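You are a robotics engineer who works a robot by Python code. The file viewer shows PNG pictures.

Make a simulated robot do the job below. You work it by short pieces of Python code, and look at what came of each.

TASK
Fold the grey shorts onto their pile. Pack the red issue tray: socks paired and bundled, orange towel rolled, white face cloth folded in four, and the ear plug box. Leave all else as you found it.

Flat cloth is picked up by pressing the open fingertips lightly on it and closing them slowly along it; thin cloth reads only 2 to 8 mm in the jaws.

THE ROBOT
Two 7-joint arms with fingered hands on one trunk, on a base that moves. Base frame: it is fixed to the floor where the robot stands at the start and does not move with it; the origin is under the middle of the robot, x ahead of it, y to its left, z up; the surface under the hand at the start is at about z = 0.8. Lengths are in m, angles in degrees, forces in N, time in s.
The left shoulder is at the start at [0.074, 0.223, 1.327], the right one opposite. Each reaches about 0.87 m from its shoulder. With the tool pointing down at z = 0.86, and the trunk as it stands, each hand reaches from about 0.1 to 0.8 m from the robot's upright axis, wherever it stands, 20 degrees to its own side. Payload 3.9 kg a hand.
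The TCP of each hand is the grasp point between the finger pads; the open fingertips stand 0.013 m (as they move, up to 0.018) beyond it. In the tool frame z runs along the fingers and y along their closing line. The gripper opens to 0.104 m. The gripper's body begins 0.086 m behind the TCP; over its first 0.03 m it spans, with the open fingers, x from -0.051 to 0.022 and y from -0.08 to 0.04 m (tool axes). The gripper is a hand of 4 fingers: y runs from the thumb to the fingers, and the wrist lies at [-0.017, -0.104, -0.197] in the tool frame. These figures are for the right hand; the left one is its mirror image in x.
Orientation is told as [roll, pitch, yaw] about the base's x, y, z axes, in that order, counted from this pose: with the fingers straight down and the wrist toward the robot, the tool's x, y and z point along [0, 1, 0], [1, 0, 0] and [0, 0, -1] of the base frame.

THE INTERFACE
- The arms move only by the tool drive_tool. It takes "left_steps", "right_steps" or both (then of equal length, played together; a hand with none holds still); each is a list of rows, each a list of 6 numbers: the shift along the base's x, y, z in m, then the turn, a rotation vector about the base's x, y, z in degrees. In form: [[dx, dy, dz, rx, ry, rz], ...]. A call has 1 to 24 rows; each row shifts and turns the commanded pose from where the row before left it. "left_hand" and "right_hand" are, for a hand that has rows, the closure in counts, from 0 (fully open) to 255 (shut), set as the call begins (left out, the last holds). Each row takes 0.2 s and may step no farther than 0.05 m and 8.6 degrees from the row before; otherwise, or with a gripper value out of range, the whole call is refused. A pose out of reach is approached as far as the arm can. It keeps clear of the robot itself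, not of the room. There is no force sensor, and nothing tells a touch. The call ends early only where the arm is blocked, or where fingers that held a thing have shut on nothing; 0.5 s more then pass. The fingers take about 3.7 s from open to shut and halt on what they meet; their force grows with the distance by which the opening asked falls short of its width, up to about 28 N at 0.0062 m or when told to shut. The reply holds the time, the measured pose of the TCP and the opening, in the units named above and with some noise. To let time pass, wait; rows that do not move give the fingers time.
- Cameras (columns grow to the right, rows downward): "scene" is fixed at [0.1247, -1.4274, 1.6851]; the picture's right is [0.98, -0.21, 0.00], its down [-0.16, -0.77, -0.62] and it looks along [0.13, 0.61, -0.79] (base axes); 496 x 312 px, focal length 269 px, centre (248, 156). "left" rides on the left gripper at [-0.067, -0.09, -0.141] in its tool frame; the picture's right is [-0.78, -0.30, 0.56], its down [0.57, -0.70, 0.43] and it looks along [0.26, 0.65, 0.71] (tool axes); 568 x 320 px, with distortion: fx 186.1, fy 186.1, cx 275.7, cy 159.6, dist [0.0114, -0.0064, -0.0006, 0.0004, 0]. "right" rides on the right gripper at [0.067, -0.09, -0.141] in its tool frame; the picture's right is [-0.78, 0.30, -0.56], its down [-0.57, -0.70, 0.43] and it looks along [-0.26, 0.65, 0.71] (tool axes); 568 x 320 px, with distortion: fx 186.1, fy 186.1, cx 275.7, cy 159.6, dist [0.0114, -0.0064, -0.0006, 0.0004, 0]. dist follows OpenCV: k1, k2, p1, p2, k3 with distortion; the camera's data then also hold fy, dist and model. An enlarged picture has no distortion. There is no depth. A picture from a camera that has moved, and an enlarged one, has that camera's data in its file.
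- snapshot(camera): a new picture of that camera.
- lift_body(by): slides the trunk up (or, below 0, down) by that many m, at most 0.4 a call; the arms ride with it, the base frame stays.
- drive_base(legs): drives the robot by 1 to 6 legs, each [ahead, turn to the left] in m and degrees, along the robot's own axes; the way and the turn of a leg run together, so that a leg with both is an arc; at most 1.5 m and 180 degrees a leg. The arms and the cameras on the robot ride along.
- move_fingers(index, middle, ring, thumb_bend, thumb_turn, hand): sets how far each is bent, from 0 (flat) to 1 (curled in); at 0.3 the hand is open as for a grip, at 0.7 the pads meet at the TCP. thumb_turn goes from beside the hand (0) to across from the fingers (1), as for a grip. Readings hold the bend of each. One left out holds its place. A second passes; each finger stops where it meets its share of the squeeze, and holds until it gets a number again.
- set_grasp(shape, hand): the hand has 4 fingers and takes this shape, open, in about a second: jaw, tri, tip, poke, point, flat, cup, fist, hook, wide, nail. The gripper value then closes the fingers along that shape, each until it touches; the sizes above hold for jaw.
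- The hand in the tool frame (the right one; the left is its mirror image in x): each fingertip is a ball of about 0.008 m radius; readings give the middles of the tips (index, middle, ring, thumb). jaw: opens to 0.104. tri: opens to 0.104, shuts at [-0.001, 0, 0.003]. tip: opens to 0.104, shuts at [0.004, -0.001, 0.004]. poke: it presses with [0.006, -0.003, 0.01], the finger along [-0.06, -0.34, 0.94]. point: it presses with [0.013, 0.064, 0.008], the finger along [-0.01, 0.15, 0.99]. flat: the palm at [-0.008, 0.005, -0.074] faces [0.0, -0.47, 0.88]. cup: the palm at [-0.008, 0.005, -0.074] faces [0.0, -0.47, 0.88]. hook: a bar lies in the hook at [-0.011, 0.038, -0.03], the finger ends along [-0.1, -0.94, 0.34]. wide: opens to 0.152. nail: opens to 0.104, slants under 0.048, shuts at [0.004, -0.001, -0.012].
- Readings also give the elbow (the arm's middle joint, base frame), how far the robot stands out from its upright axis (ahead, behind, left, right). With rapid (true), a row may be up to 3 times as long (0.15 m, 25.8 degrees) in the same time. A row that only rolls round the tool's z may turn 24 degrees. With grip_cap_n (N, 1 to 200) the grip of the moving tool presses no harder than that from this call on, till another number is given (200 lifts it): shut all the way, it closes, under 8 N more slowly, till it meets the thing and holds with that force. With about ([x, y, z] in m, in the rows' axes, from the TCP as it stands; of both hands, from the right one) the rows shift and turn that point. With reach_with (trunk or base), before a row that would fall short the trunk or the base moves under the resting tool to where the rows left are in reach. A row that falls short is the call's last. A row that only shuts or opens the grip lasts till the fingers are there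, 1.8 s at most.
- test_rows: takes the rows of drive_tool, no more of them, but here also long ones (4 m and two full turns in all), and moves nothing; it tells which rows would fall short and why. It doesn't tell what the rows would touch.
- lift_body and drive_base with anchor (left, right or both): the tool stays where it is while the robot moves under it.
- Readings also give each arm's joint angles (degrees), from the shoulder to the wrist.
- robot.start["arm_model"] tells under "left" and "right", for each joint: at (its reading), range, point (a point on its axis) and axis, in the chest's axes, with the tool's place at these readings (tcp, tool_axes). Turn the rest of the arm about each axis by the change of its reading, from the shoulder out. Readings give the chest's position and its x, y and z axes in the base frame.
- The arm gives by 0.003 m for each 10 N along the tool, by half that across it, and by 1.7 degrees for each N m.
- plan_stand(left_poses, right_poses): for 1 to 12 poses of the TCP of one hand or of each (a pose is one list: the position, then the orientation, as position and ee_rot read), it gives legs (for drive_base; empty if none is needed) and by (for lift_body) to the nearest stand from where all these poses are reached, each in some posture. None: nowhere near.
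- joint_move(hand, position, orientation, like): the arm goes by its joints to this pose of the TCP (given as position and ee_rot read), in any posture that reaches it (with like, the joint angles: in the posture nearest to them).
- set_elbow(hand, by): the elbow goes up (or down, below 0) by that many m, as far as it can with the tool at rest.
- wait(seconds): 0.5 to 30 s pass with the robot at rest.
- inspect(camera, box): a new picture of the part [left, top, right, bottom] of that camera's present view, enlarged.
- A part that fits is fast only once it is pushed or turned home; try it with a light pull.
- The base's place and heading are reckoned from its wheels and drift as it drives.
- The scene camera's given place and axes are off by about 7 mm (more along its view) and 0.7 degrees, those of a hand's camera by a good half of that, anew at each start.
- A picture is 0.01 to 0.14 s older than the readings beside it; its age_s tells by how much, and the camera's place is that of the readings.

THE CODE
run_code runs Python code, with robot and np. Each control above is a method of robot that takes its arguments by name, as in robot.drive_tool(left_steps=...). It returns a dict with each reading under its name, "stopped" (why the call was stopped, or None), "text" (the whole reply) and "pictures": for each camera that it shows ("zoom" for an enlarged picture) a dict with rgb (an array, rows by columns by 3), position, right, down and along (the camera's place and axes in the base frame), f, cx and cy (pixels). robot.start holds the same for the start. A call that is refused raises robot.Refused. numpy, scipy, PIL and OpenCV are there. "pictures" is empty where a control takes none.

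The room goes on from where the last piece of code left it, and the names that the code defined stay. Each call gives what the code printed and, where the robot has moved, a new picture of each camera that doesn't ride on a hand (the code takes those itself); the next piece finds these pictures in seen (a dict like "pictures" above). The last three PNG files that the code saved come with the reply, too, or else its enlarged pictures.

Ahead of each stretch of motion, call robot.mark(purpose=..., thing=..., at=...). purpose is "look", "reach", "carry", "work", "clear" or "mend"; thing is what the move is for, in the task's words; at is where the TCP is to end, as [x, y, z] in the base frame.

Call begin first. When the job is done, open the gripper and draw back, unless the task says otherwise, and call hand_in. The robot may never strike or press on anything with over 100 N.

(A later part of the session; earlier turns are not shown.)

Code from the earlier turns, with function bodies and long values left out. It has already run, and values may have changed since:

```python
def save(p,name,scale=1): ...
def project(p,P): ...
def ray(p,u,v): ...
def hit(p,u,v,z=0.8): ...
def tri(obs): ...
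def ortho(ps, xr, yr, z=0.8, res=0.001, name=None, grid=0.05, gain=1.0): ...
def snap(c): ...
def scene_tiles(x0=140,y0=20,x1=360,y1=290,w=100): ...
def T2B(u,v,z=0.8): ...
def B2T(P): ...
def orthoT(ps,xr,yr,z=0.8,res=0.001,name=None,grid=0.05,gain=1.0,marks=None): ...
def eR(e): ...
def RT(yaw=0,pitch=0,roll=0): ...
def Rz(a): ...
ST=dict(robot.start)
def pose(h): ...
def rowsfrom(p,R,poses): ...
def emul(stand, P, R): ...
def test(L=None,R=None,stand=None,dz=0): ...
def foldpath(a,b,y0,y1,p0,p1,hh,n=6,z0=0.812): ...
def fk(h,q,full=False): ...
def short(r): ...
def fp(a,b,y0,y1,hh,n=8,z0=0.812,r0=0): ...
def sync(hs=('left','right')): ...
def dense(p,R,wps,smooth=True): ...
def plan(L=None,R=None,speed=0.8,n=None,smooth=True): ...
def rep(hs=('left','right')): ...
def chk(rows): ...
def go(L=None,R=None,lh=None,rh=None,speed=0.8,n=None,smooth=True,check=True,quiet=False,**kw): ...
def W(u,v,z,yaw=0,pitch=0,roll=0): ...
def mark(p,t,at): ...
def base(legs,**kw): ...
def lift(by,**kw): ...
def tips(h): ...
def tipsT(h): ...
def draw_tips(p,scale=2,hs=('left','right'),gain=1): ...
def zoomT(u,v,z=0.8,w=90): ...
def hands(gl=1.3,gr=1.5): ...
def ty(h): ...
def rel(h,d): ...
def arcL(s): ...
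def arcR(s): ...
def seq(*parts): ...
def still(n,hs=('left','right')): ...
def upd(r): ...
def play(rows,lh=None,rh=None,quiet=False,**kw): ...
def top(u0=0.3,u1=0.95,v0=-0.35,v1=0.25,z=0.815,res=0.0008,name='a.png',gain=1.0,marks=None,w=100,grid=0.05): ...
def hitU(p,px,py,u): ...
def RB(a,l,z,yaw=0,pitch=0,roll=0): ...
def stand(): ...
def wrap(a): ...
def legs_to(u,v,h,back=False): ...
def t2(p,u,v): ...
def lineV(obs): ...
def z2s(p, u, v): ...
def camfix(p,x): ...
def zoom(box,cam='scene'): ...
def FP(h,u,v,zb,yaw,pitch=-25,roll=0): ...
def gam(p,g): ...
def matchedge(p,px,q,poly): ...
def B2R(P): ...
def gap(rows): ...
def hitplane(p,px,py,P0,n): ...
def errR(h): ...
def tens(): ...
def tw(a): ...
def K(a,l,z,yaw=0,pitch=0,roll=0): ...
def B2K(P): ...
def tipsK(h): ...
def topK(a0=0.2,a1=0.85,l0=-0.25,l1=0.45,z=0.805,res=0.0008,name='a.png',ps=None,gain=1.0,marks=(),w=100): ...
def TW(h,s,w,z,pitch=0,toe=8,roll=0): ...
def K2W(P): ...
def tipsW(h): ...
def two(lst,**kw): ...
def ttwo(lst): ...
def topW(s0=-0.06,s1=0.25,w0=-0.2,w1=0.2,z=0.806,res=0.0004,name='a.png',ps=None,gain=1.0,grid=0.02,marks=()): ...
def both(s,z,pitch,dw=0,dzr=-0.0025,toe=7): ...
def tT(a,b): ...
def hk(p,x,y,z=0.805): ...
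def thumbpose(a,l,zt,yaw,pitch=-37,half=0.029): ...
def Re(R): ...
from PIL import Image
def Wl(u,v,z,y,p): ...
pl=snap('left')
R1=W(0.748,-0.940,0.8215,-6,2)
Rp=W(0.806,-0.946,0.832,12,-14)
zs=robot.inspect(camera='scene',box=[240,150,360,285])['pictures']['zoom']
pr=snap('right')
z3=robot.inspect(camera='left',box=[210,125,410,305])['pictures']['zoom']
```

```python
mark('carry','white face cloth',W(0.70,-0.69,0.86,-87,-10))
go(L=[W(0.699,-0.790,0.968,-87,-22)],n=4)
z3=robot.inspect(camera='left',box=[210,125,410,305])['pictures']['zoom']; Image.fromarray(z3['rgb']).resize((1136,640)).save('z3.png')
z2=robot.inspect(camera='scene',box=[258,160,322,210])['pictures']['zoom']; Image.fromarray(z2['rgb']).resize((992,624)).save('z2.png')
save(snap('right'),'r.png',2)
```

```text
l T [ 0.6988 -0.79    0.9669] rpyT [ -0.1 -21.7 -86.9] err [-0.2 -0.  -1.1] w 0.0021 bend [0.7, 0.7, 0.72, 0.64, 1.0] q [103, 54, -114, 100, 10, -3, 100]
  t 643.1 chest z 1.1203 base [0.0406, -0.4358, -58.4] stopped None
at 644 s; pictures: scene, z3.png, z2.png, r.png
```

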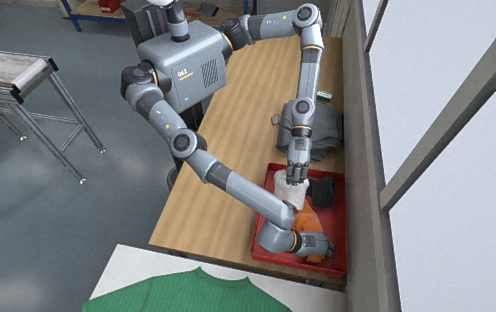

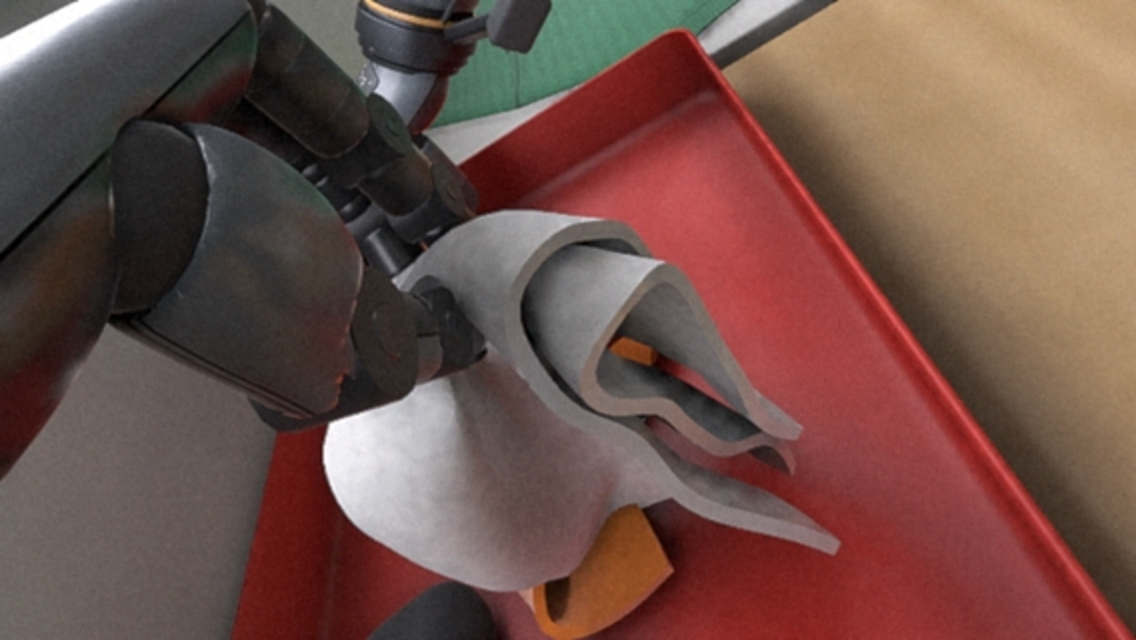

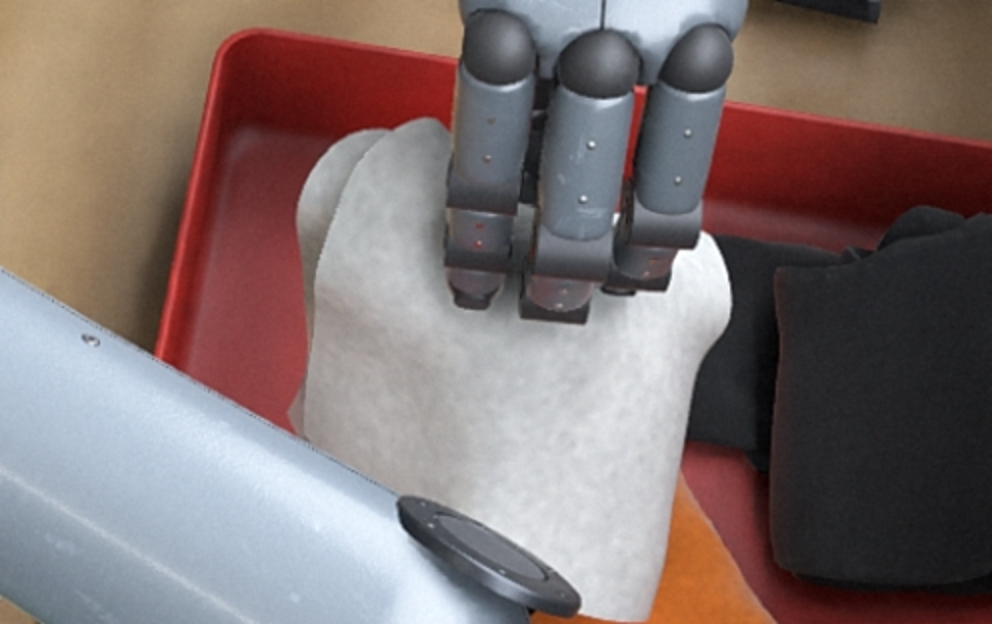

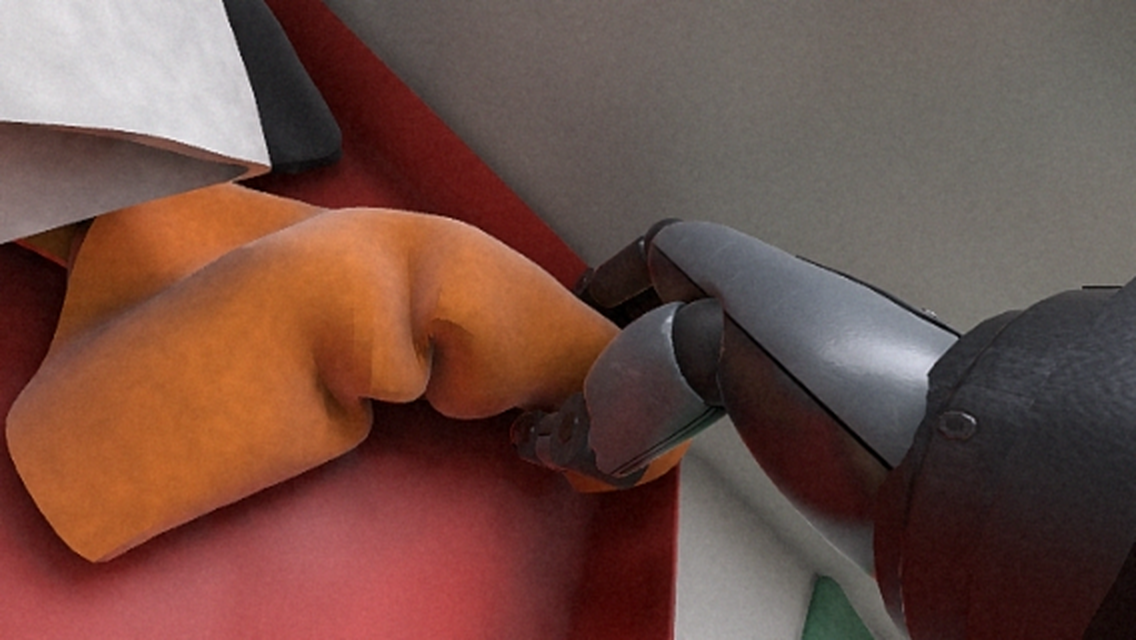

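```python
for nm,xy in [('bottom',(838,548)),('third',(795,472)),('second',(801,434)),('tailcorner',(674,568)),('link',(635,505)),('tailfar',(555,635)),('tube corner',(655,355))]:
    print(nm,[np.round(B2T(hit(z3,xy[0]/2,xy[1]/2,z)),3).tolist() for z in (0.806,0.82,0.835)])
P,res=tri([t2(z2,287,412),t2(z3,801,434)]); print(B2T(P),res)
orthoT([snap('left')],(0.6,0.93),(-1.02,-0.62),0.806,0.0005,'b.png')
z4=robot.inspect(camera='left',box=[300,210,380,295])['pictures']['zoom']; Image.fromarray(z4['rgb']).resize((1136,640)).save('z4.png')
```

```text
bottom [[0.667, -0.764, 0.806], [0.665, -0.758, 0.82], [0.662, -0.752, 0.835]]
third [[0.669, -0.79, 0.806], [0.666, -0.783, 0.82], [0.664, -0.775, 0.835]]
second [[0.661, -0.801, 0.806], [0.659, -0.793, 0.82], [0.657, -0.785, 0.835]]
tailcorner [[0.723, -0.775, 0.806], [0.718, -0.769, 0.82], [0.712, -0.762, 0.835]]
link [[0.731, -0.801, 0.806], [0.725, -0.793, 0.82], [0.719, -0.785, 0.835]]
tailfar [[0.776, -0.768, 0.806], [0.768, -0.762, 0.82], [0.759, -0.756, 0.835]]
tube corner [[0.703, -0.858, 0.806], [0.698, -0.848, 0.82], [0.694, -0.836, 0.835]]
[ 0.6627294  -0.77068755  0.86003111] [0.009275226705702917, 0.009275226705702947]
at 644 s; pictures: b.png, z4.png
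```

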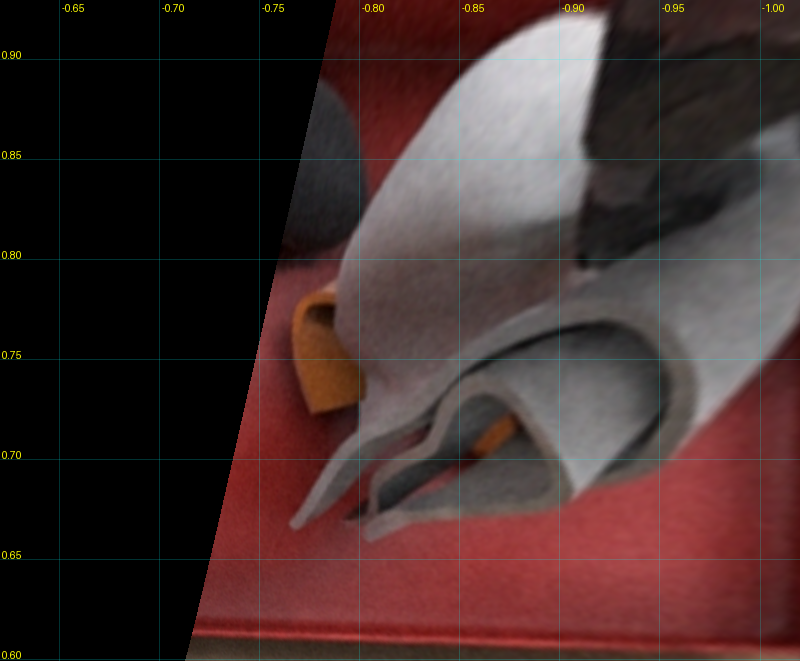

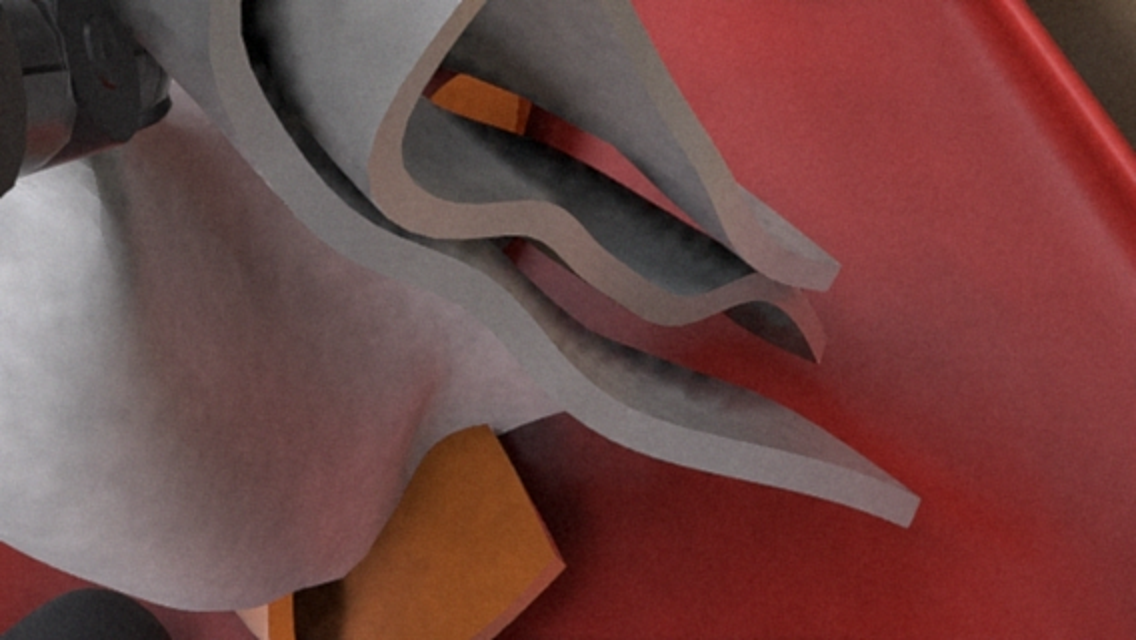

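```python
go(L=[W(0.697,-0.755,0.962,-87,-24),W(0.695,-0.728,0.945,-87,-24),W(0.695,-0.730,0.918,-87,-22)],n=8)
z3=robot.inspect(camera='left',box=[210,125,410,305])['pictures']['zoom']; Image.fromarray(z3['rgb']).resize((1136,640)).save('z3.png')
z2=robot.inspect(camera='scene',box=[258,160,322,210])['pictures']['zoom']; Image.fromarray(z2['rgb']).resize((992,624)).save('z2.png')
save(snap('right'),'r.png',2)
```

```text
l T [ 0.6946 -0.7292  0.9168] rpyT [ -0.5 -21.9 -86.7] err [-0.4  0.8 -1.2] w 0.0021 bend [0.69, 0.7, 0.72, 0.64, 1.0] q [89, 64, -107, 108, 2, -6, 95]
  t 645.7 chest z 1.1203 base [0.0406, -0.4358, -58.4] stopped None
at 646 s; pictures: scene, z3.png, z2.png, r.png
```

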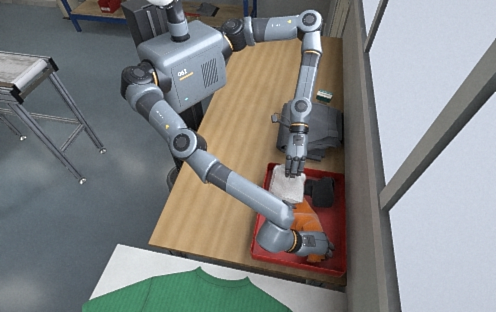

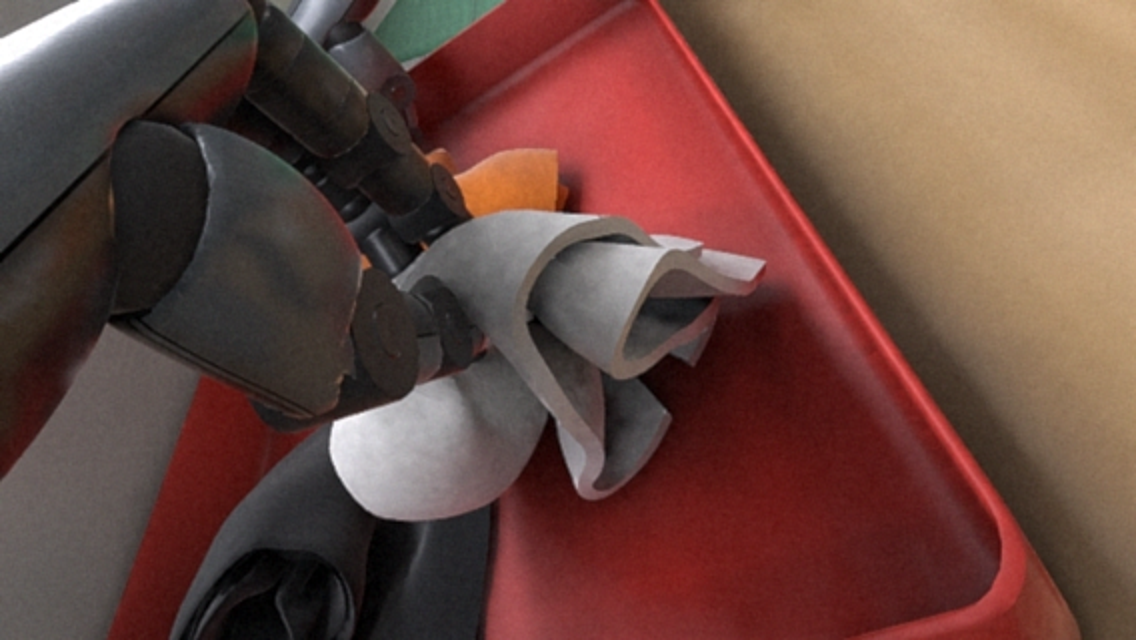

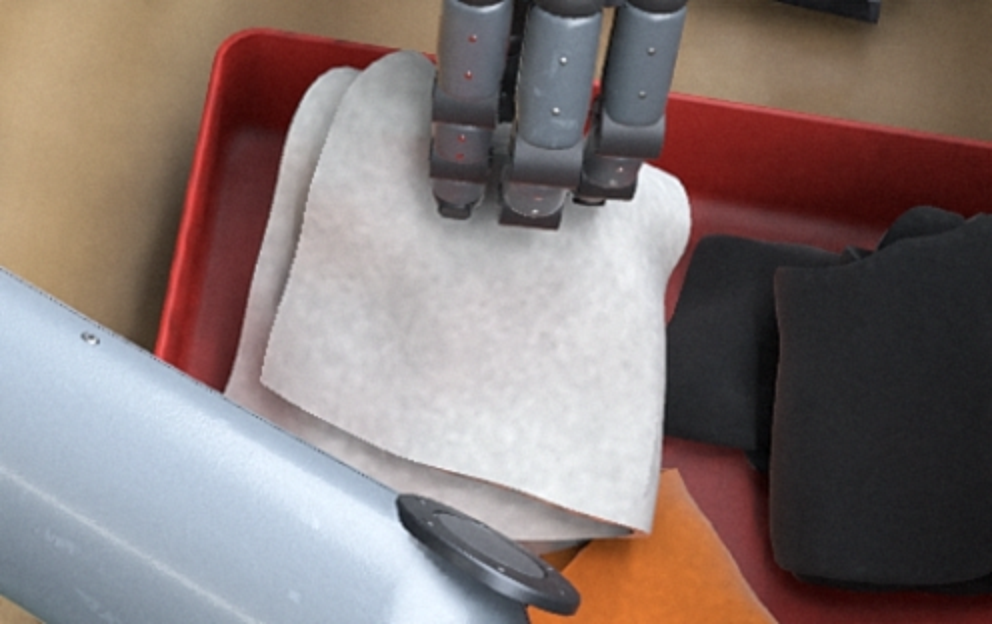

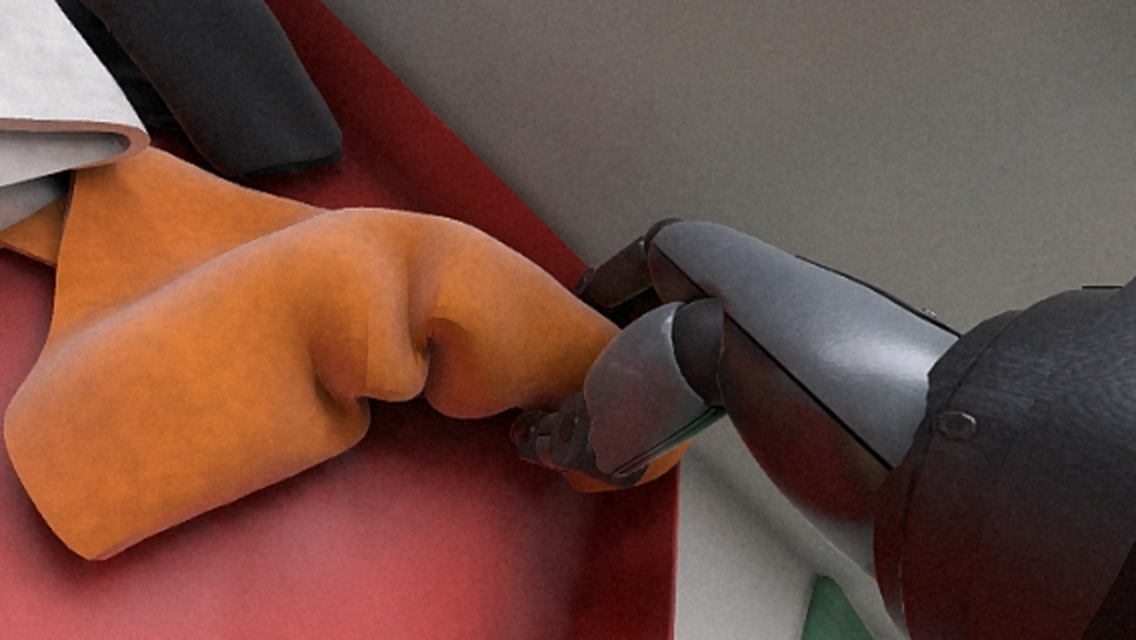

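```python
mark('mend','white face cloth',W(0.70,-0.68,0.865,-87,-10))
go(L=[W(0.675,-0.755,0.958,-87,-24),W(0.655,-0.792,0.962,-87,-26),W(0.656,-0.790,0.944,-87,-26)],n=9)
z3=robot.inspect(camera='left',box=[210,125,410,305])['pictures']['zoom']; Image.fromarray(z3['rgb']).resize((1136,640)).save('z1.png')
go(L=[W(0.678,-0.745,0.936,-87,-24),W(0.694,-0.712,0.917,-87,-22)],n=7)
z3=robot.inspect(camera='left',box=[210,125,410,305])['pictures']['zoom']; Image.fromarray(z3['rgb']).resize((1136,640)).save('z3.png')
z2=robot.inspect(camera='scene',box=[258,160,322,210])['pictures']['zoom']; Image.fromarray(z2['rgb']).resize((992,624)).save('z2.png')
```

```text
l T [ 0.6561 -0.7896  0.9429] rpyT [  0.  -25.8 -86.8] err [ 0.1  0.4 -1.1] w 0.0021 bend [0.69, 0.7, 0.72, 0.64, 1.0] q [91, 55, -104, 106, 0, -12, 101]
  t 648.1 chest z 1.1198 base [0.0406, -0.4358, -58.4] stopped None
l T [ 0.6938 -0.7114  0.9161] rpyT [ -0.5 -22.1 -86.7] err [-0.2  0.6 -0.9] w 0.0021 bend [0.69, 0.7, 0.72, 0.64, 1.0] q [88, 67, -106, 111, -1, -6, 96]
  t 649.9 chest z 1.1198 base [0.0406, -0.4358, -58.4] stopped None
at 650 s; pictures: scene, z1.png, z3.png, z2.png
```

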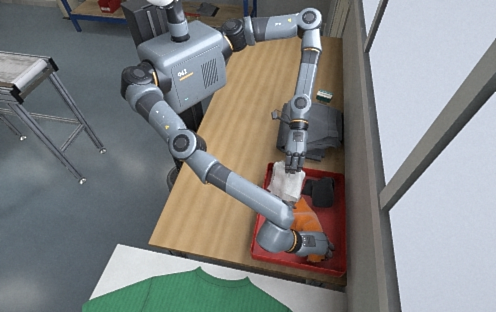

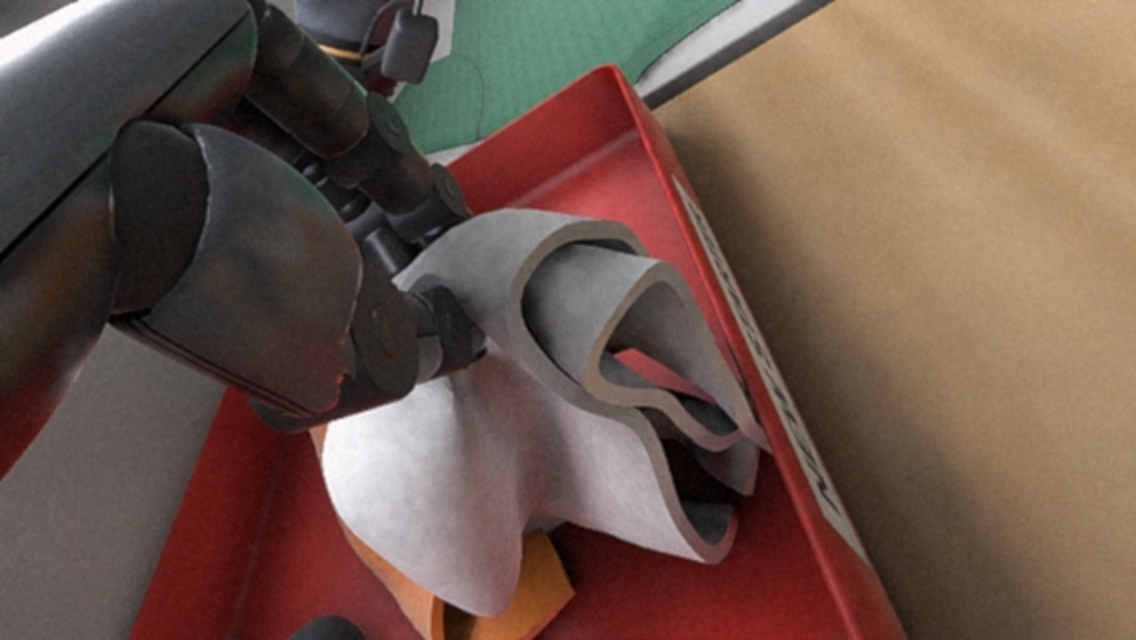

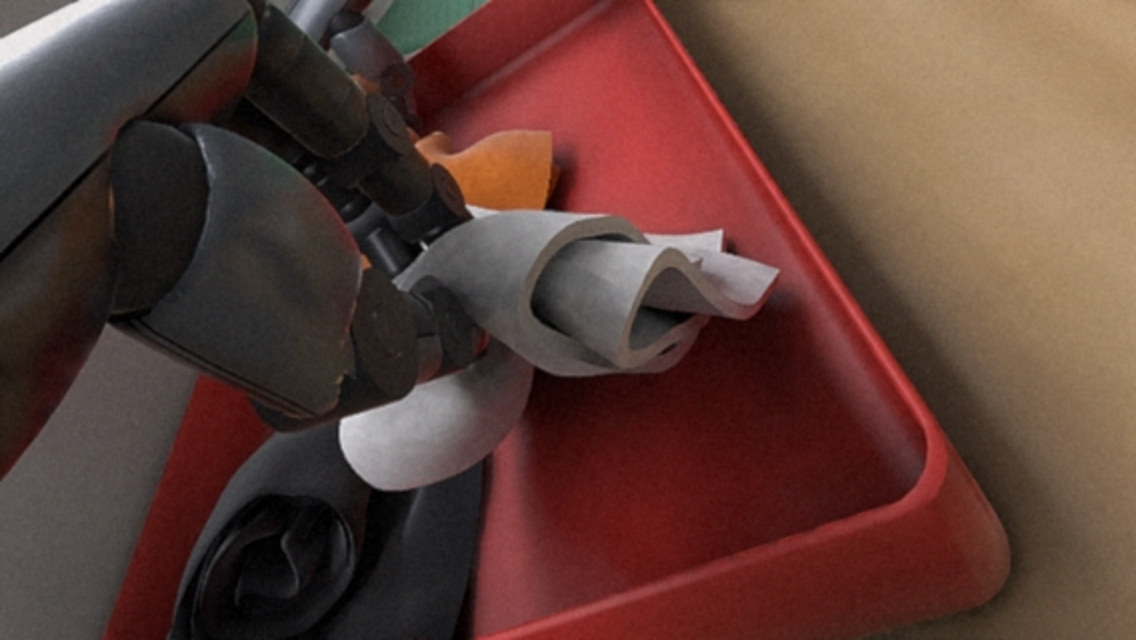

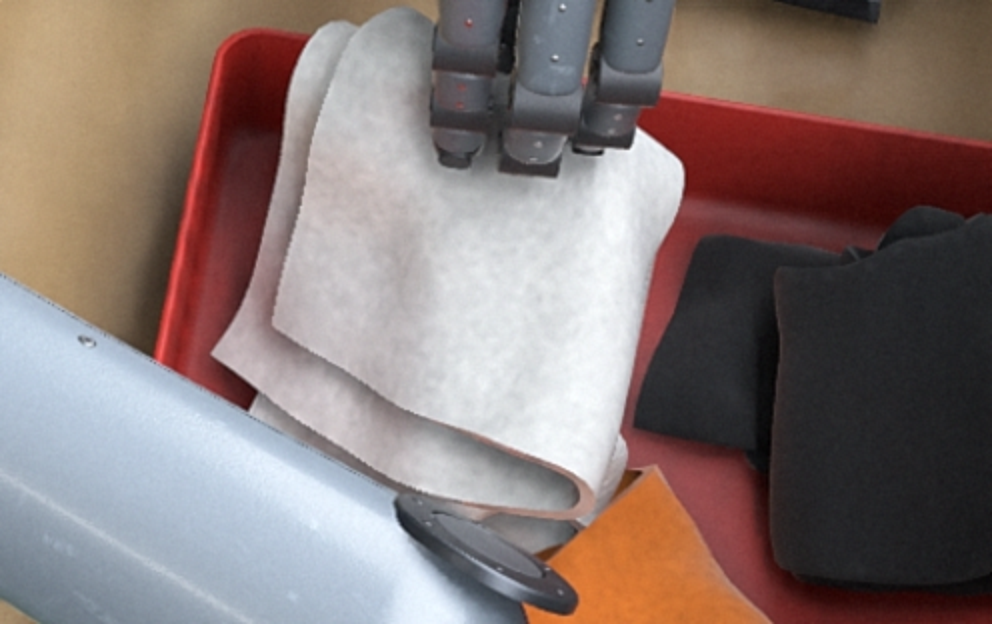

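```python
z4=robot.inspect(camera='left',box=[300,180,380,250])['pictures']['zoom']; Image.fromarray(z4['rgb']).resize((1136,640)).save('z4.png')
mark('carry','white face cloth',W(0.698,-0.674,0.868,-87,-12))
go(L=[W(0.697,-0.688,0.893,-87,-18),W(0.698,-0.676,0.870,-87,-12)],n=6)
print(tipsT('left'))
z3=robot.inspect(camera='left',box=[210,125,410,305])['pictures']['zoom']; Image.fromarray(z3['rgb']).resize((1136,640)).save('z3.png')
z2=robot.inspect(camera='scene',box=[258,152,322,202])['pictures']['zoom']; Image.fromarray(z2['rgb']).resize((992,624)).save('z2.png')
```

```text
l T [ 0.6979 -0.676   0.8697] rpyT [ -0.3 -11.6 -86.8] err [-0.1  0.  -0.3] w 0.0017 bend [0.7, 0.7, 0.72, 0.65, 1.0] q [99, 65, -123, 111, 5, -4, 96]
  t 651.6 chest z 1.1199 base [0.0406, -0.4358, -58.4] stopped None
[[ 0.69101909 -0.68246694  0.86537484]
 [ 0.70900329 -0.68333669  0.86719474]
 [ 0.72700148 -0.67526521  0.86973172]
 [ 0.69901452 -0.6604324   0.86345338]]
at 652 s; pictures: scene, z4.png, z3.png, z2.png
```

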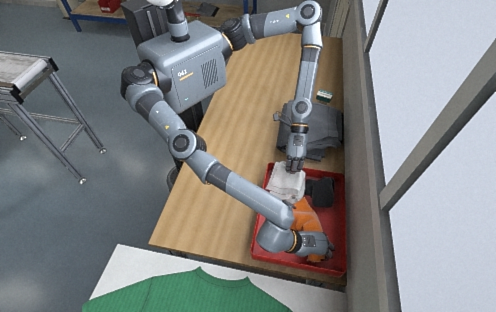

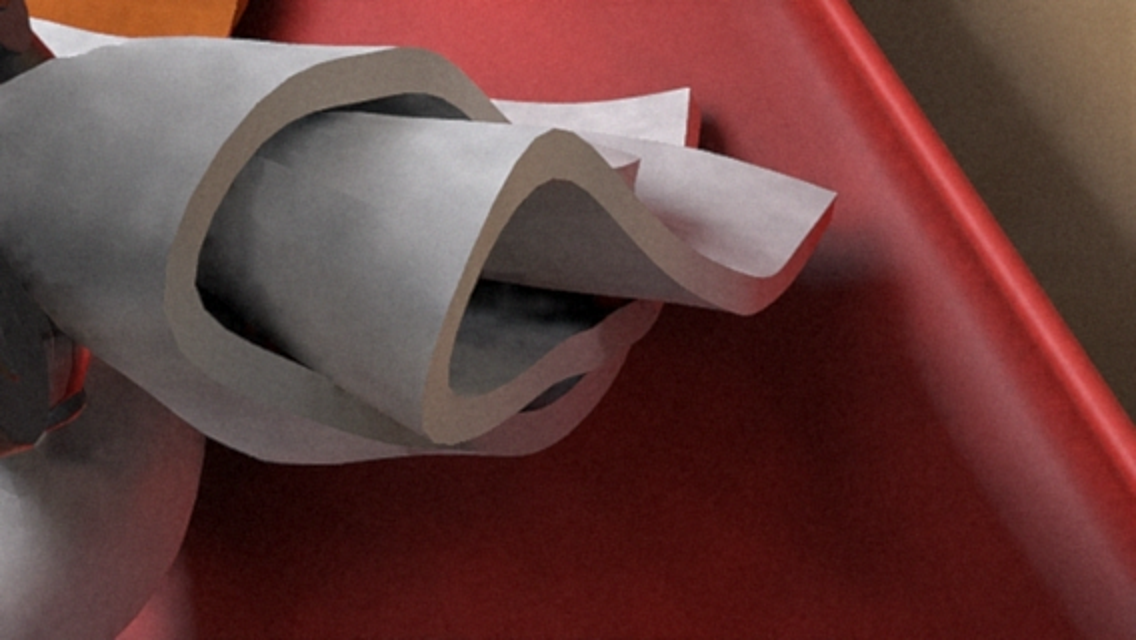

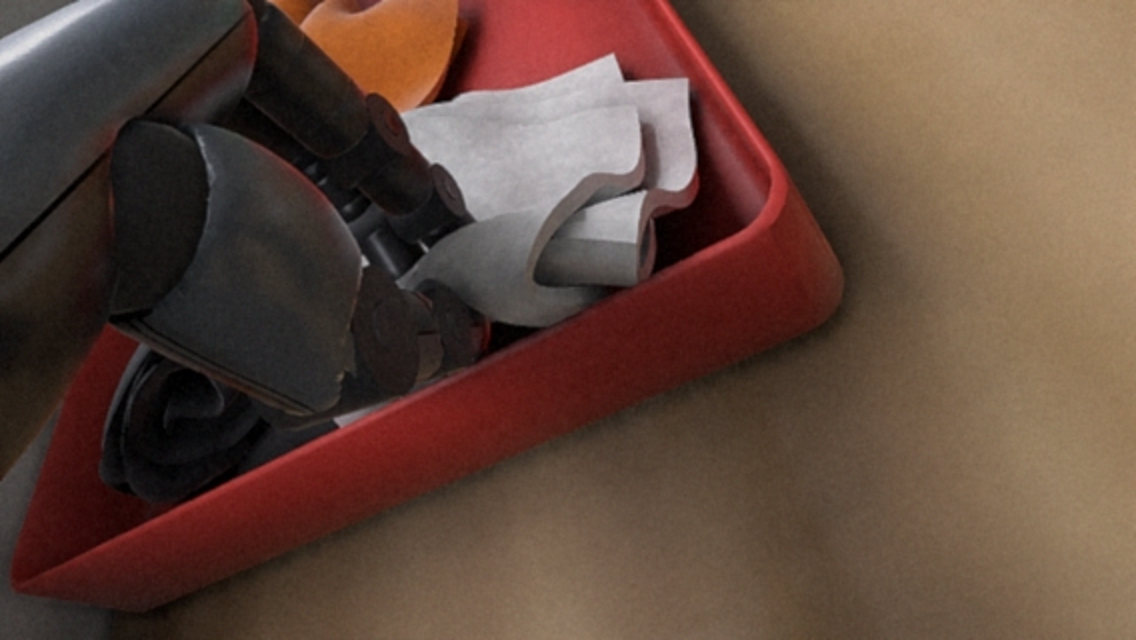

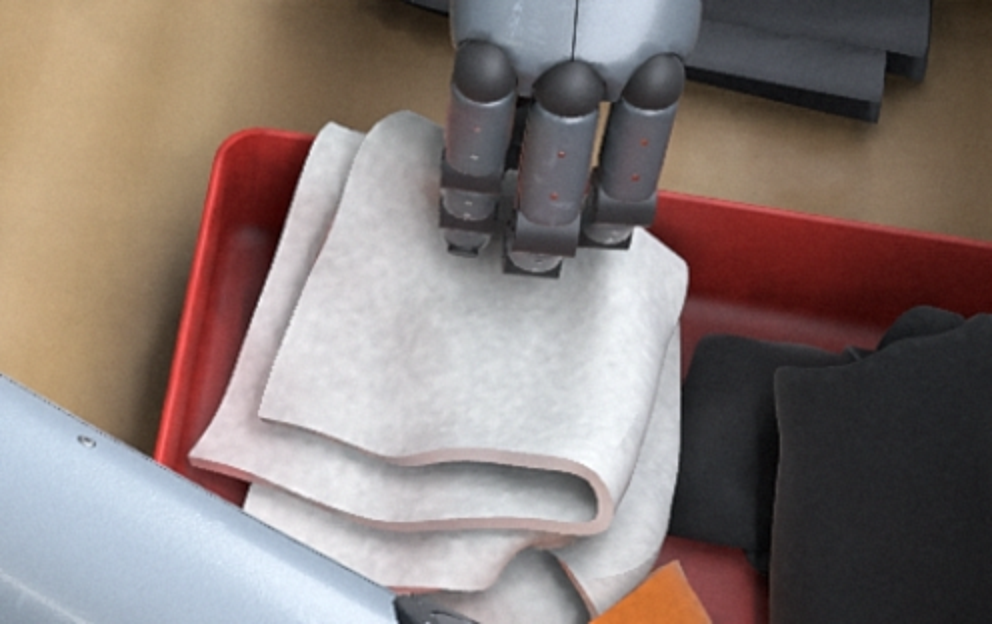

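```python
mark('carry','white face cloth',W(0.696,-0.696,0.836,-87,2))
go(L=[W(0.697,-0.686,0.852,-87,-5),W(0.696,-0.696,0.836,-87,2)],n=6)
print(tipsT('left'))
z3=robot.inspect(camera='left',box=[210,105,410,285])['pictures']['zoom']; Image.fromarray(z3['rgb']).resize((1136,640)).save('z3.png')
z2=robot.inspect(camera='scene',box=[256,158,326,210])['pictures']['zoom']; Image.fromarray(z2['rgb']).resize((992,624)).save('z2.png')
```

```text
l T [ 0.6967 -0.6951  0.838 ] rpyT [ -0.1   2.3 -86.8] err [0.7 0.9 2. ] w 0.0002 bend [0.7, 0.71, 0.72, 0.66, 1.0] q [115, 43, -142, 101, 18, 4, 103]
  t 653.4 chest z 1.1201 base [0.0406, -0.4358, -58.3] stopped None
[[ 0.68906754 -0.69900099  0.8340722 ]
 [ 0.70816649 -0.70019381  0.83544956]
 [ 0.7257961  -0.69299459  0.83796914]
 [ 0.69884675 -0.67684923  0.83521962]]
at 653 s; pictures: scene, z3.png, z2.png
```

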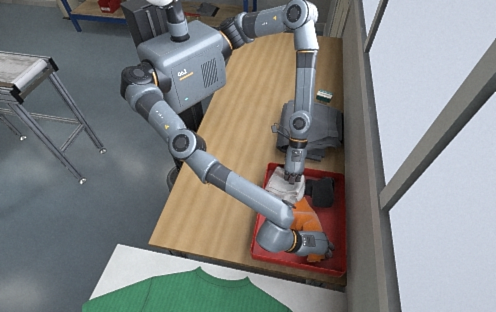

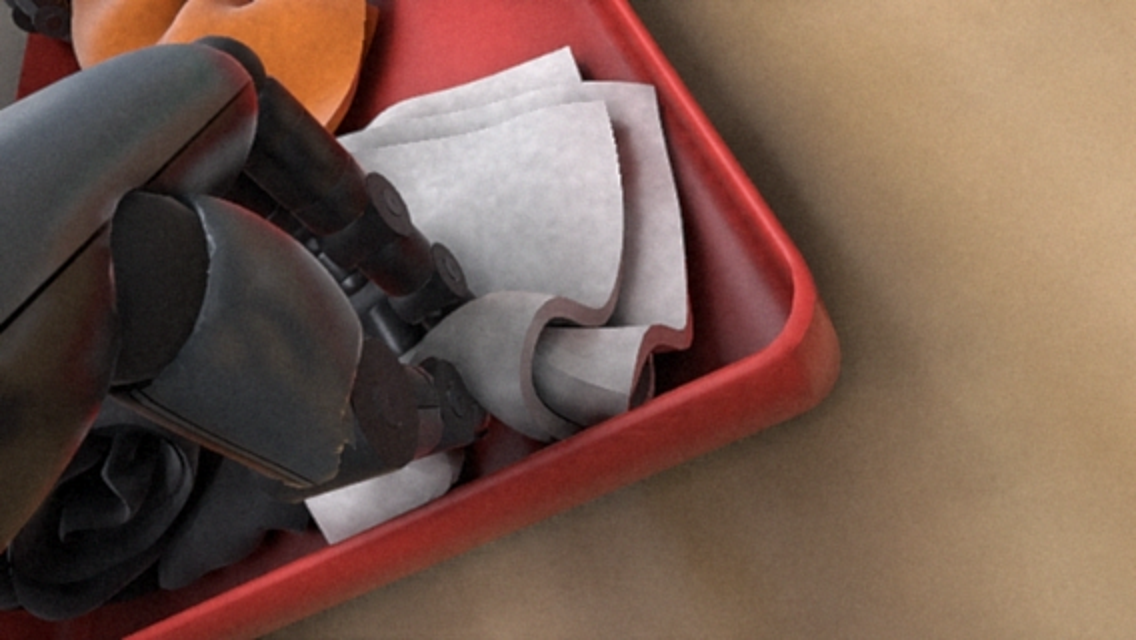

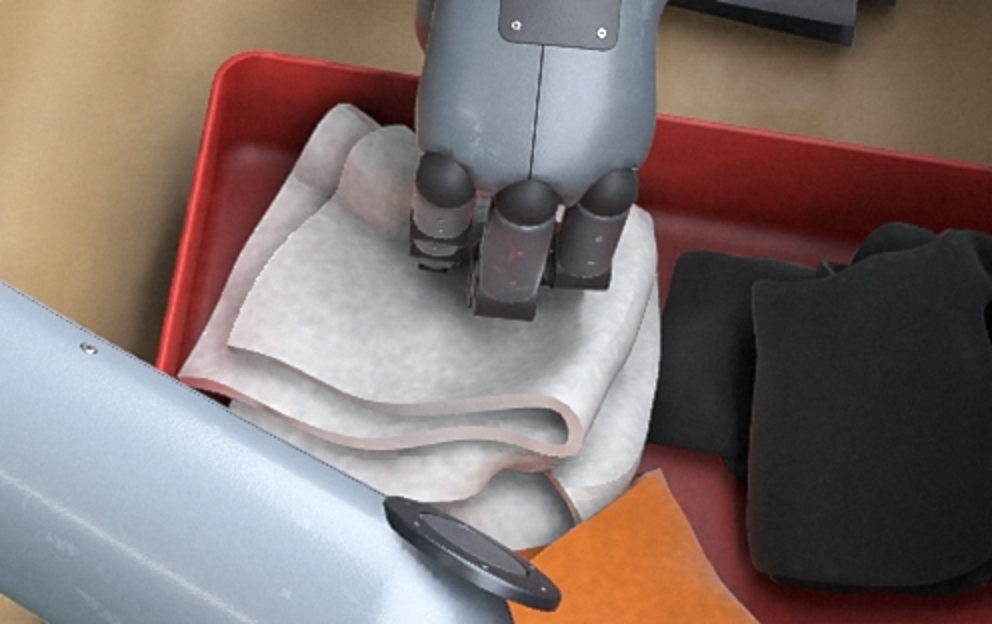

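```python
mark('clear','white face cloth',W(0.70,-0.76,0.92,-87,0))
go(L=[W(0.696,-0.716,0.838,-87,2)],lh=150,n=3,smooth=False)
go(L=[W(0.697,-0.722,0.87,-87,0),W(0.705,-0.755,0.92,-87,-5)],n=5)
print(tipsT('left'))
pl=snap('left'); save(pl,'l.png',2)
z2=robot.inspect(camera='scene',box=[240,150,360,285])['pictures']['zoom']; Image.fromarray(z2['rgb']).resize((992,624)).save('z2.png')
orthoT([pl],(0.6,0.93),(-1.02,-0.62),0.82,0.0005,'b.png',gain=1.3)
```

```text
l T [ 0.6963 -0.7147  0.8377] rpyT [ -0.3   2.4 -86.8] err [ 0.3  1.3 -0.3] w 0.0489 bend [0.51, 0.51, 0.52, 0.54, 1.0] q [115, 40, -141, 98, 20, 5, 104]
  t 654.4 chest z 1.1213 base [0.0406, -0.4358, -58.4] stopped None
!! stopped in row 3 (left hand): the held thing left the tool; the commanded pose is now the measured one {} 0.04171368104228509
l T [ 0.6994 -0.7293  0.8876] rpyT [ -0.3  -1.5 -86.9] err [ -5.6  25.7 -32.4] w 0.0422 bend [0.53, 0.54, 0.53, 0.55, 1.0] q [120, 43, -140, 99, 21, 7, 104]
  t 655.6 chest z 1.1214 base [0.0406, -0.4358, -58.4] stopped stopped in row 3 (left hand): the held thing left the tool; the commanded pose is now the measured one
Traceback (most recent call last):
  File "code220", line 3, in <module>
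    go(L=[W(0.697,-0.722,0.87,-87,0),W(0.705,-0.755,0.92,-87,-5)],n=5)
    ~~^^^^^^^^^^^^^^^^^^^^^^^^^^^^^^^^^^^^^^^^^^^^^^^^^^^^^^^^^^^^^^^^
  File "code10", line 70, in go
    return play(rows,lh,rh,quiet,**kw)
  File "code21", line 24, in play
    print('!!',r['stopped'],odd,far); rep(list(rows)); sync(list(rows)); raise RuntimeError('stopped')
                                                                         ^^^^^^^^^^^^^^^^^^^^^^^^^^^^^
RuntimeError: stopped
at 656 s; pictures: scene
```

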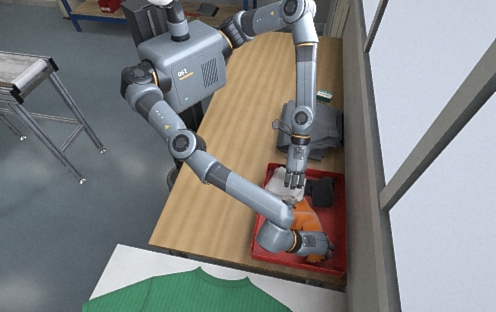

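```python
pl=snap('left'); save(pl,'l.png',2)
z2=robot.inspect(camera='scene',box=[240,150,360,285])['pictures']['zoom']; Image.fromarray(z2['rgb']).resize((992,624)).save('z2.png')
orthoT([pl],(0.6,0.93),(-1.02,-0.62),0.82,0.0005,'b.png',gain=1.3)
```

```text
at 656 s; pictures: l.png, z2.png, b.png
```

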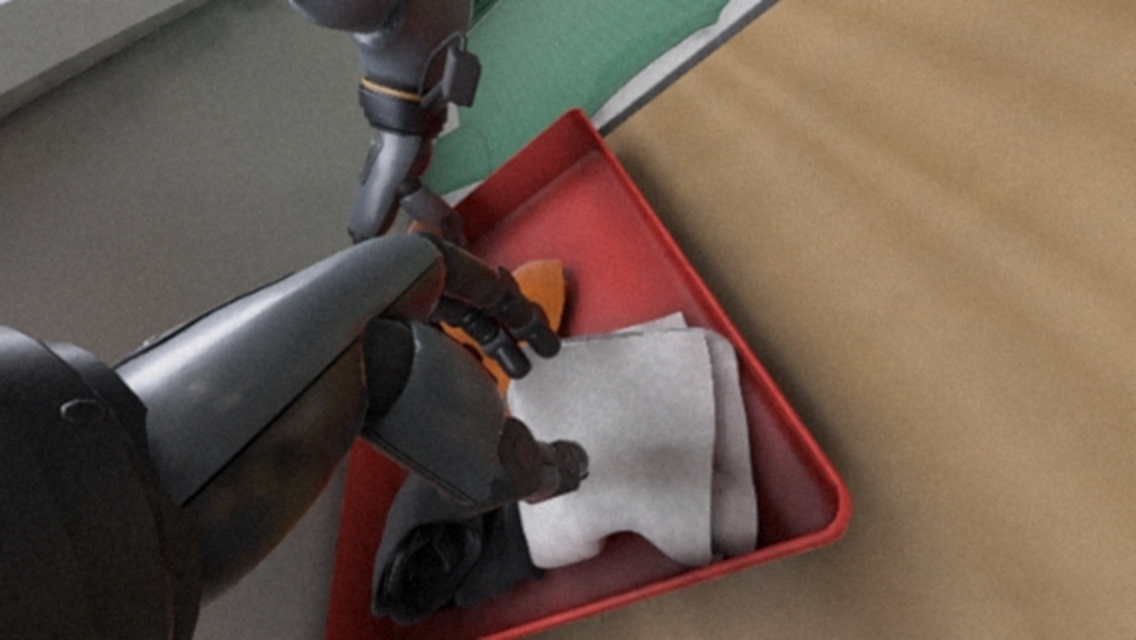

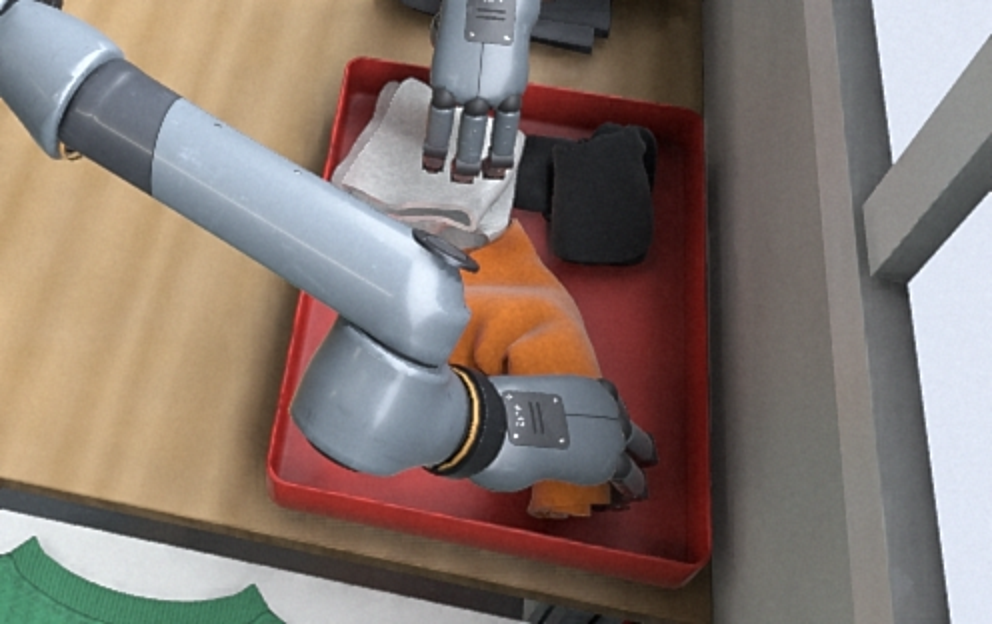

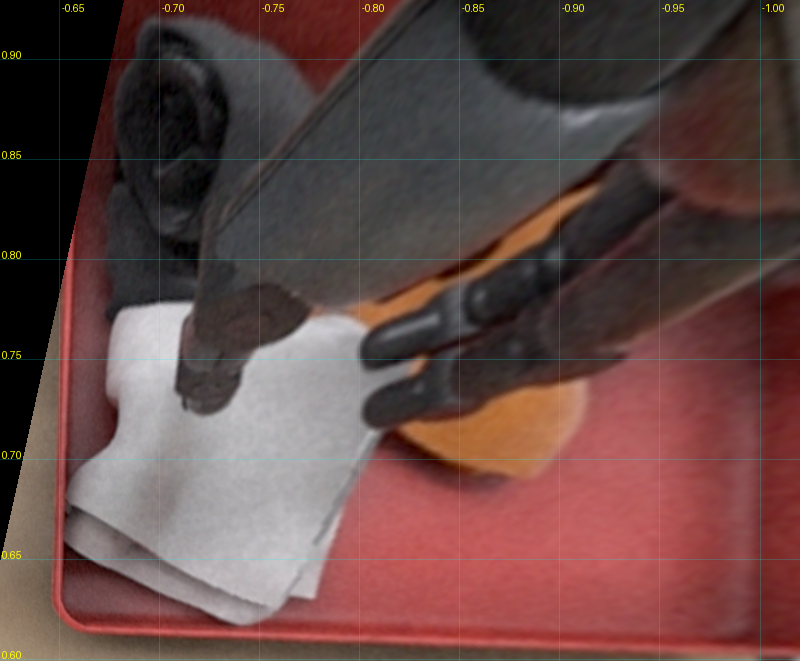

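```python
Lg=W(0.712,-0.853,0.826,-80,-12)
print(short(test(L=[W(0.712,-0.848,0.895,-80,-15),Lg,W(0.72,-0.82,0.84,-105,-12),W(0.725,-0.787,0.845,-130,-10)])))
mark('mend','orange towel roll',Lg)
go(L=[W(0.705,-0.78,0.905,-85,-10),W(0.712,-0.842,0.897,-80,-16)],lh=70,n=7)
print(tipsT('left'))
pl=snap('left'); save(pl,'l.png',2)
pr=snap('right'); save(pr,'r.png',2)
z2=robot.inspect(camera='scene',box=[240,150,360,285])['pictures']['zoom']; Image.fromarray(z2['rgb']).resize((992,624)).save('z2.png')
```

```text
l T [ 0.712  -0.8416  0.8973] rpyT [  0.1 -15.8 -80.1] err [-0.   0.4  0.3] w 0.0743 bend [0.41, 0.41, 0.41, 0.42, 0.99] q [102, 37, -120, 85, 20, -6, 101]
  t 657.5 chest z 1.1214 base [0.0406, -0.4358, -58.4] stopped None
[[ 0.70847626 -0.88732507  0.90558855]
 [ 0.73045041 -0.88295026  0.90599836]
 [ 0.75134233 -0.8788      0.90922214]
 [ 0.70399989 -0.79886928  0.88166795]]
at 657 s; pictures: scene, l.png, r.png, z2.png
```

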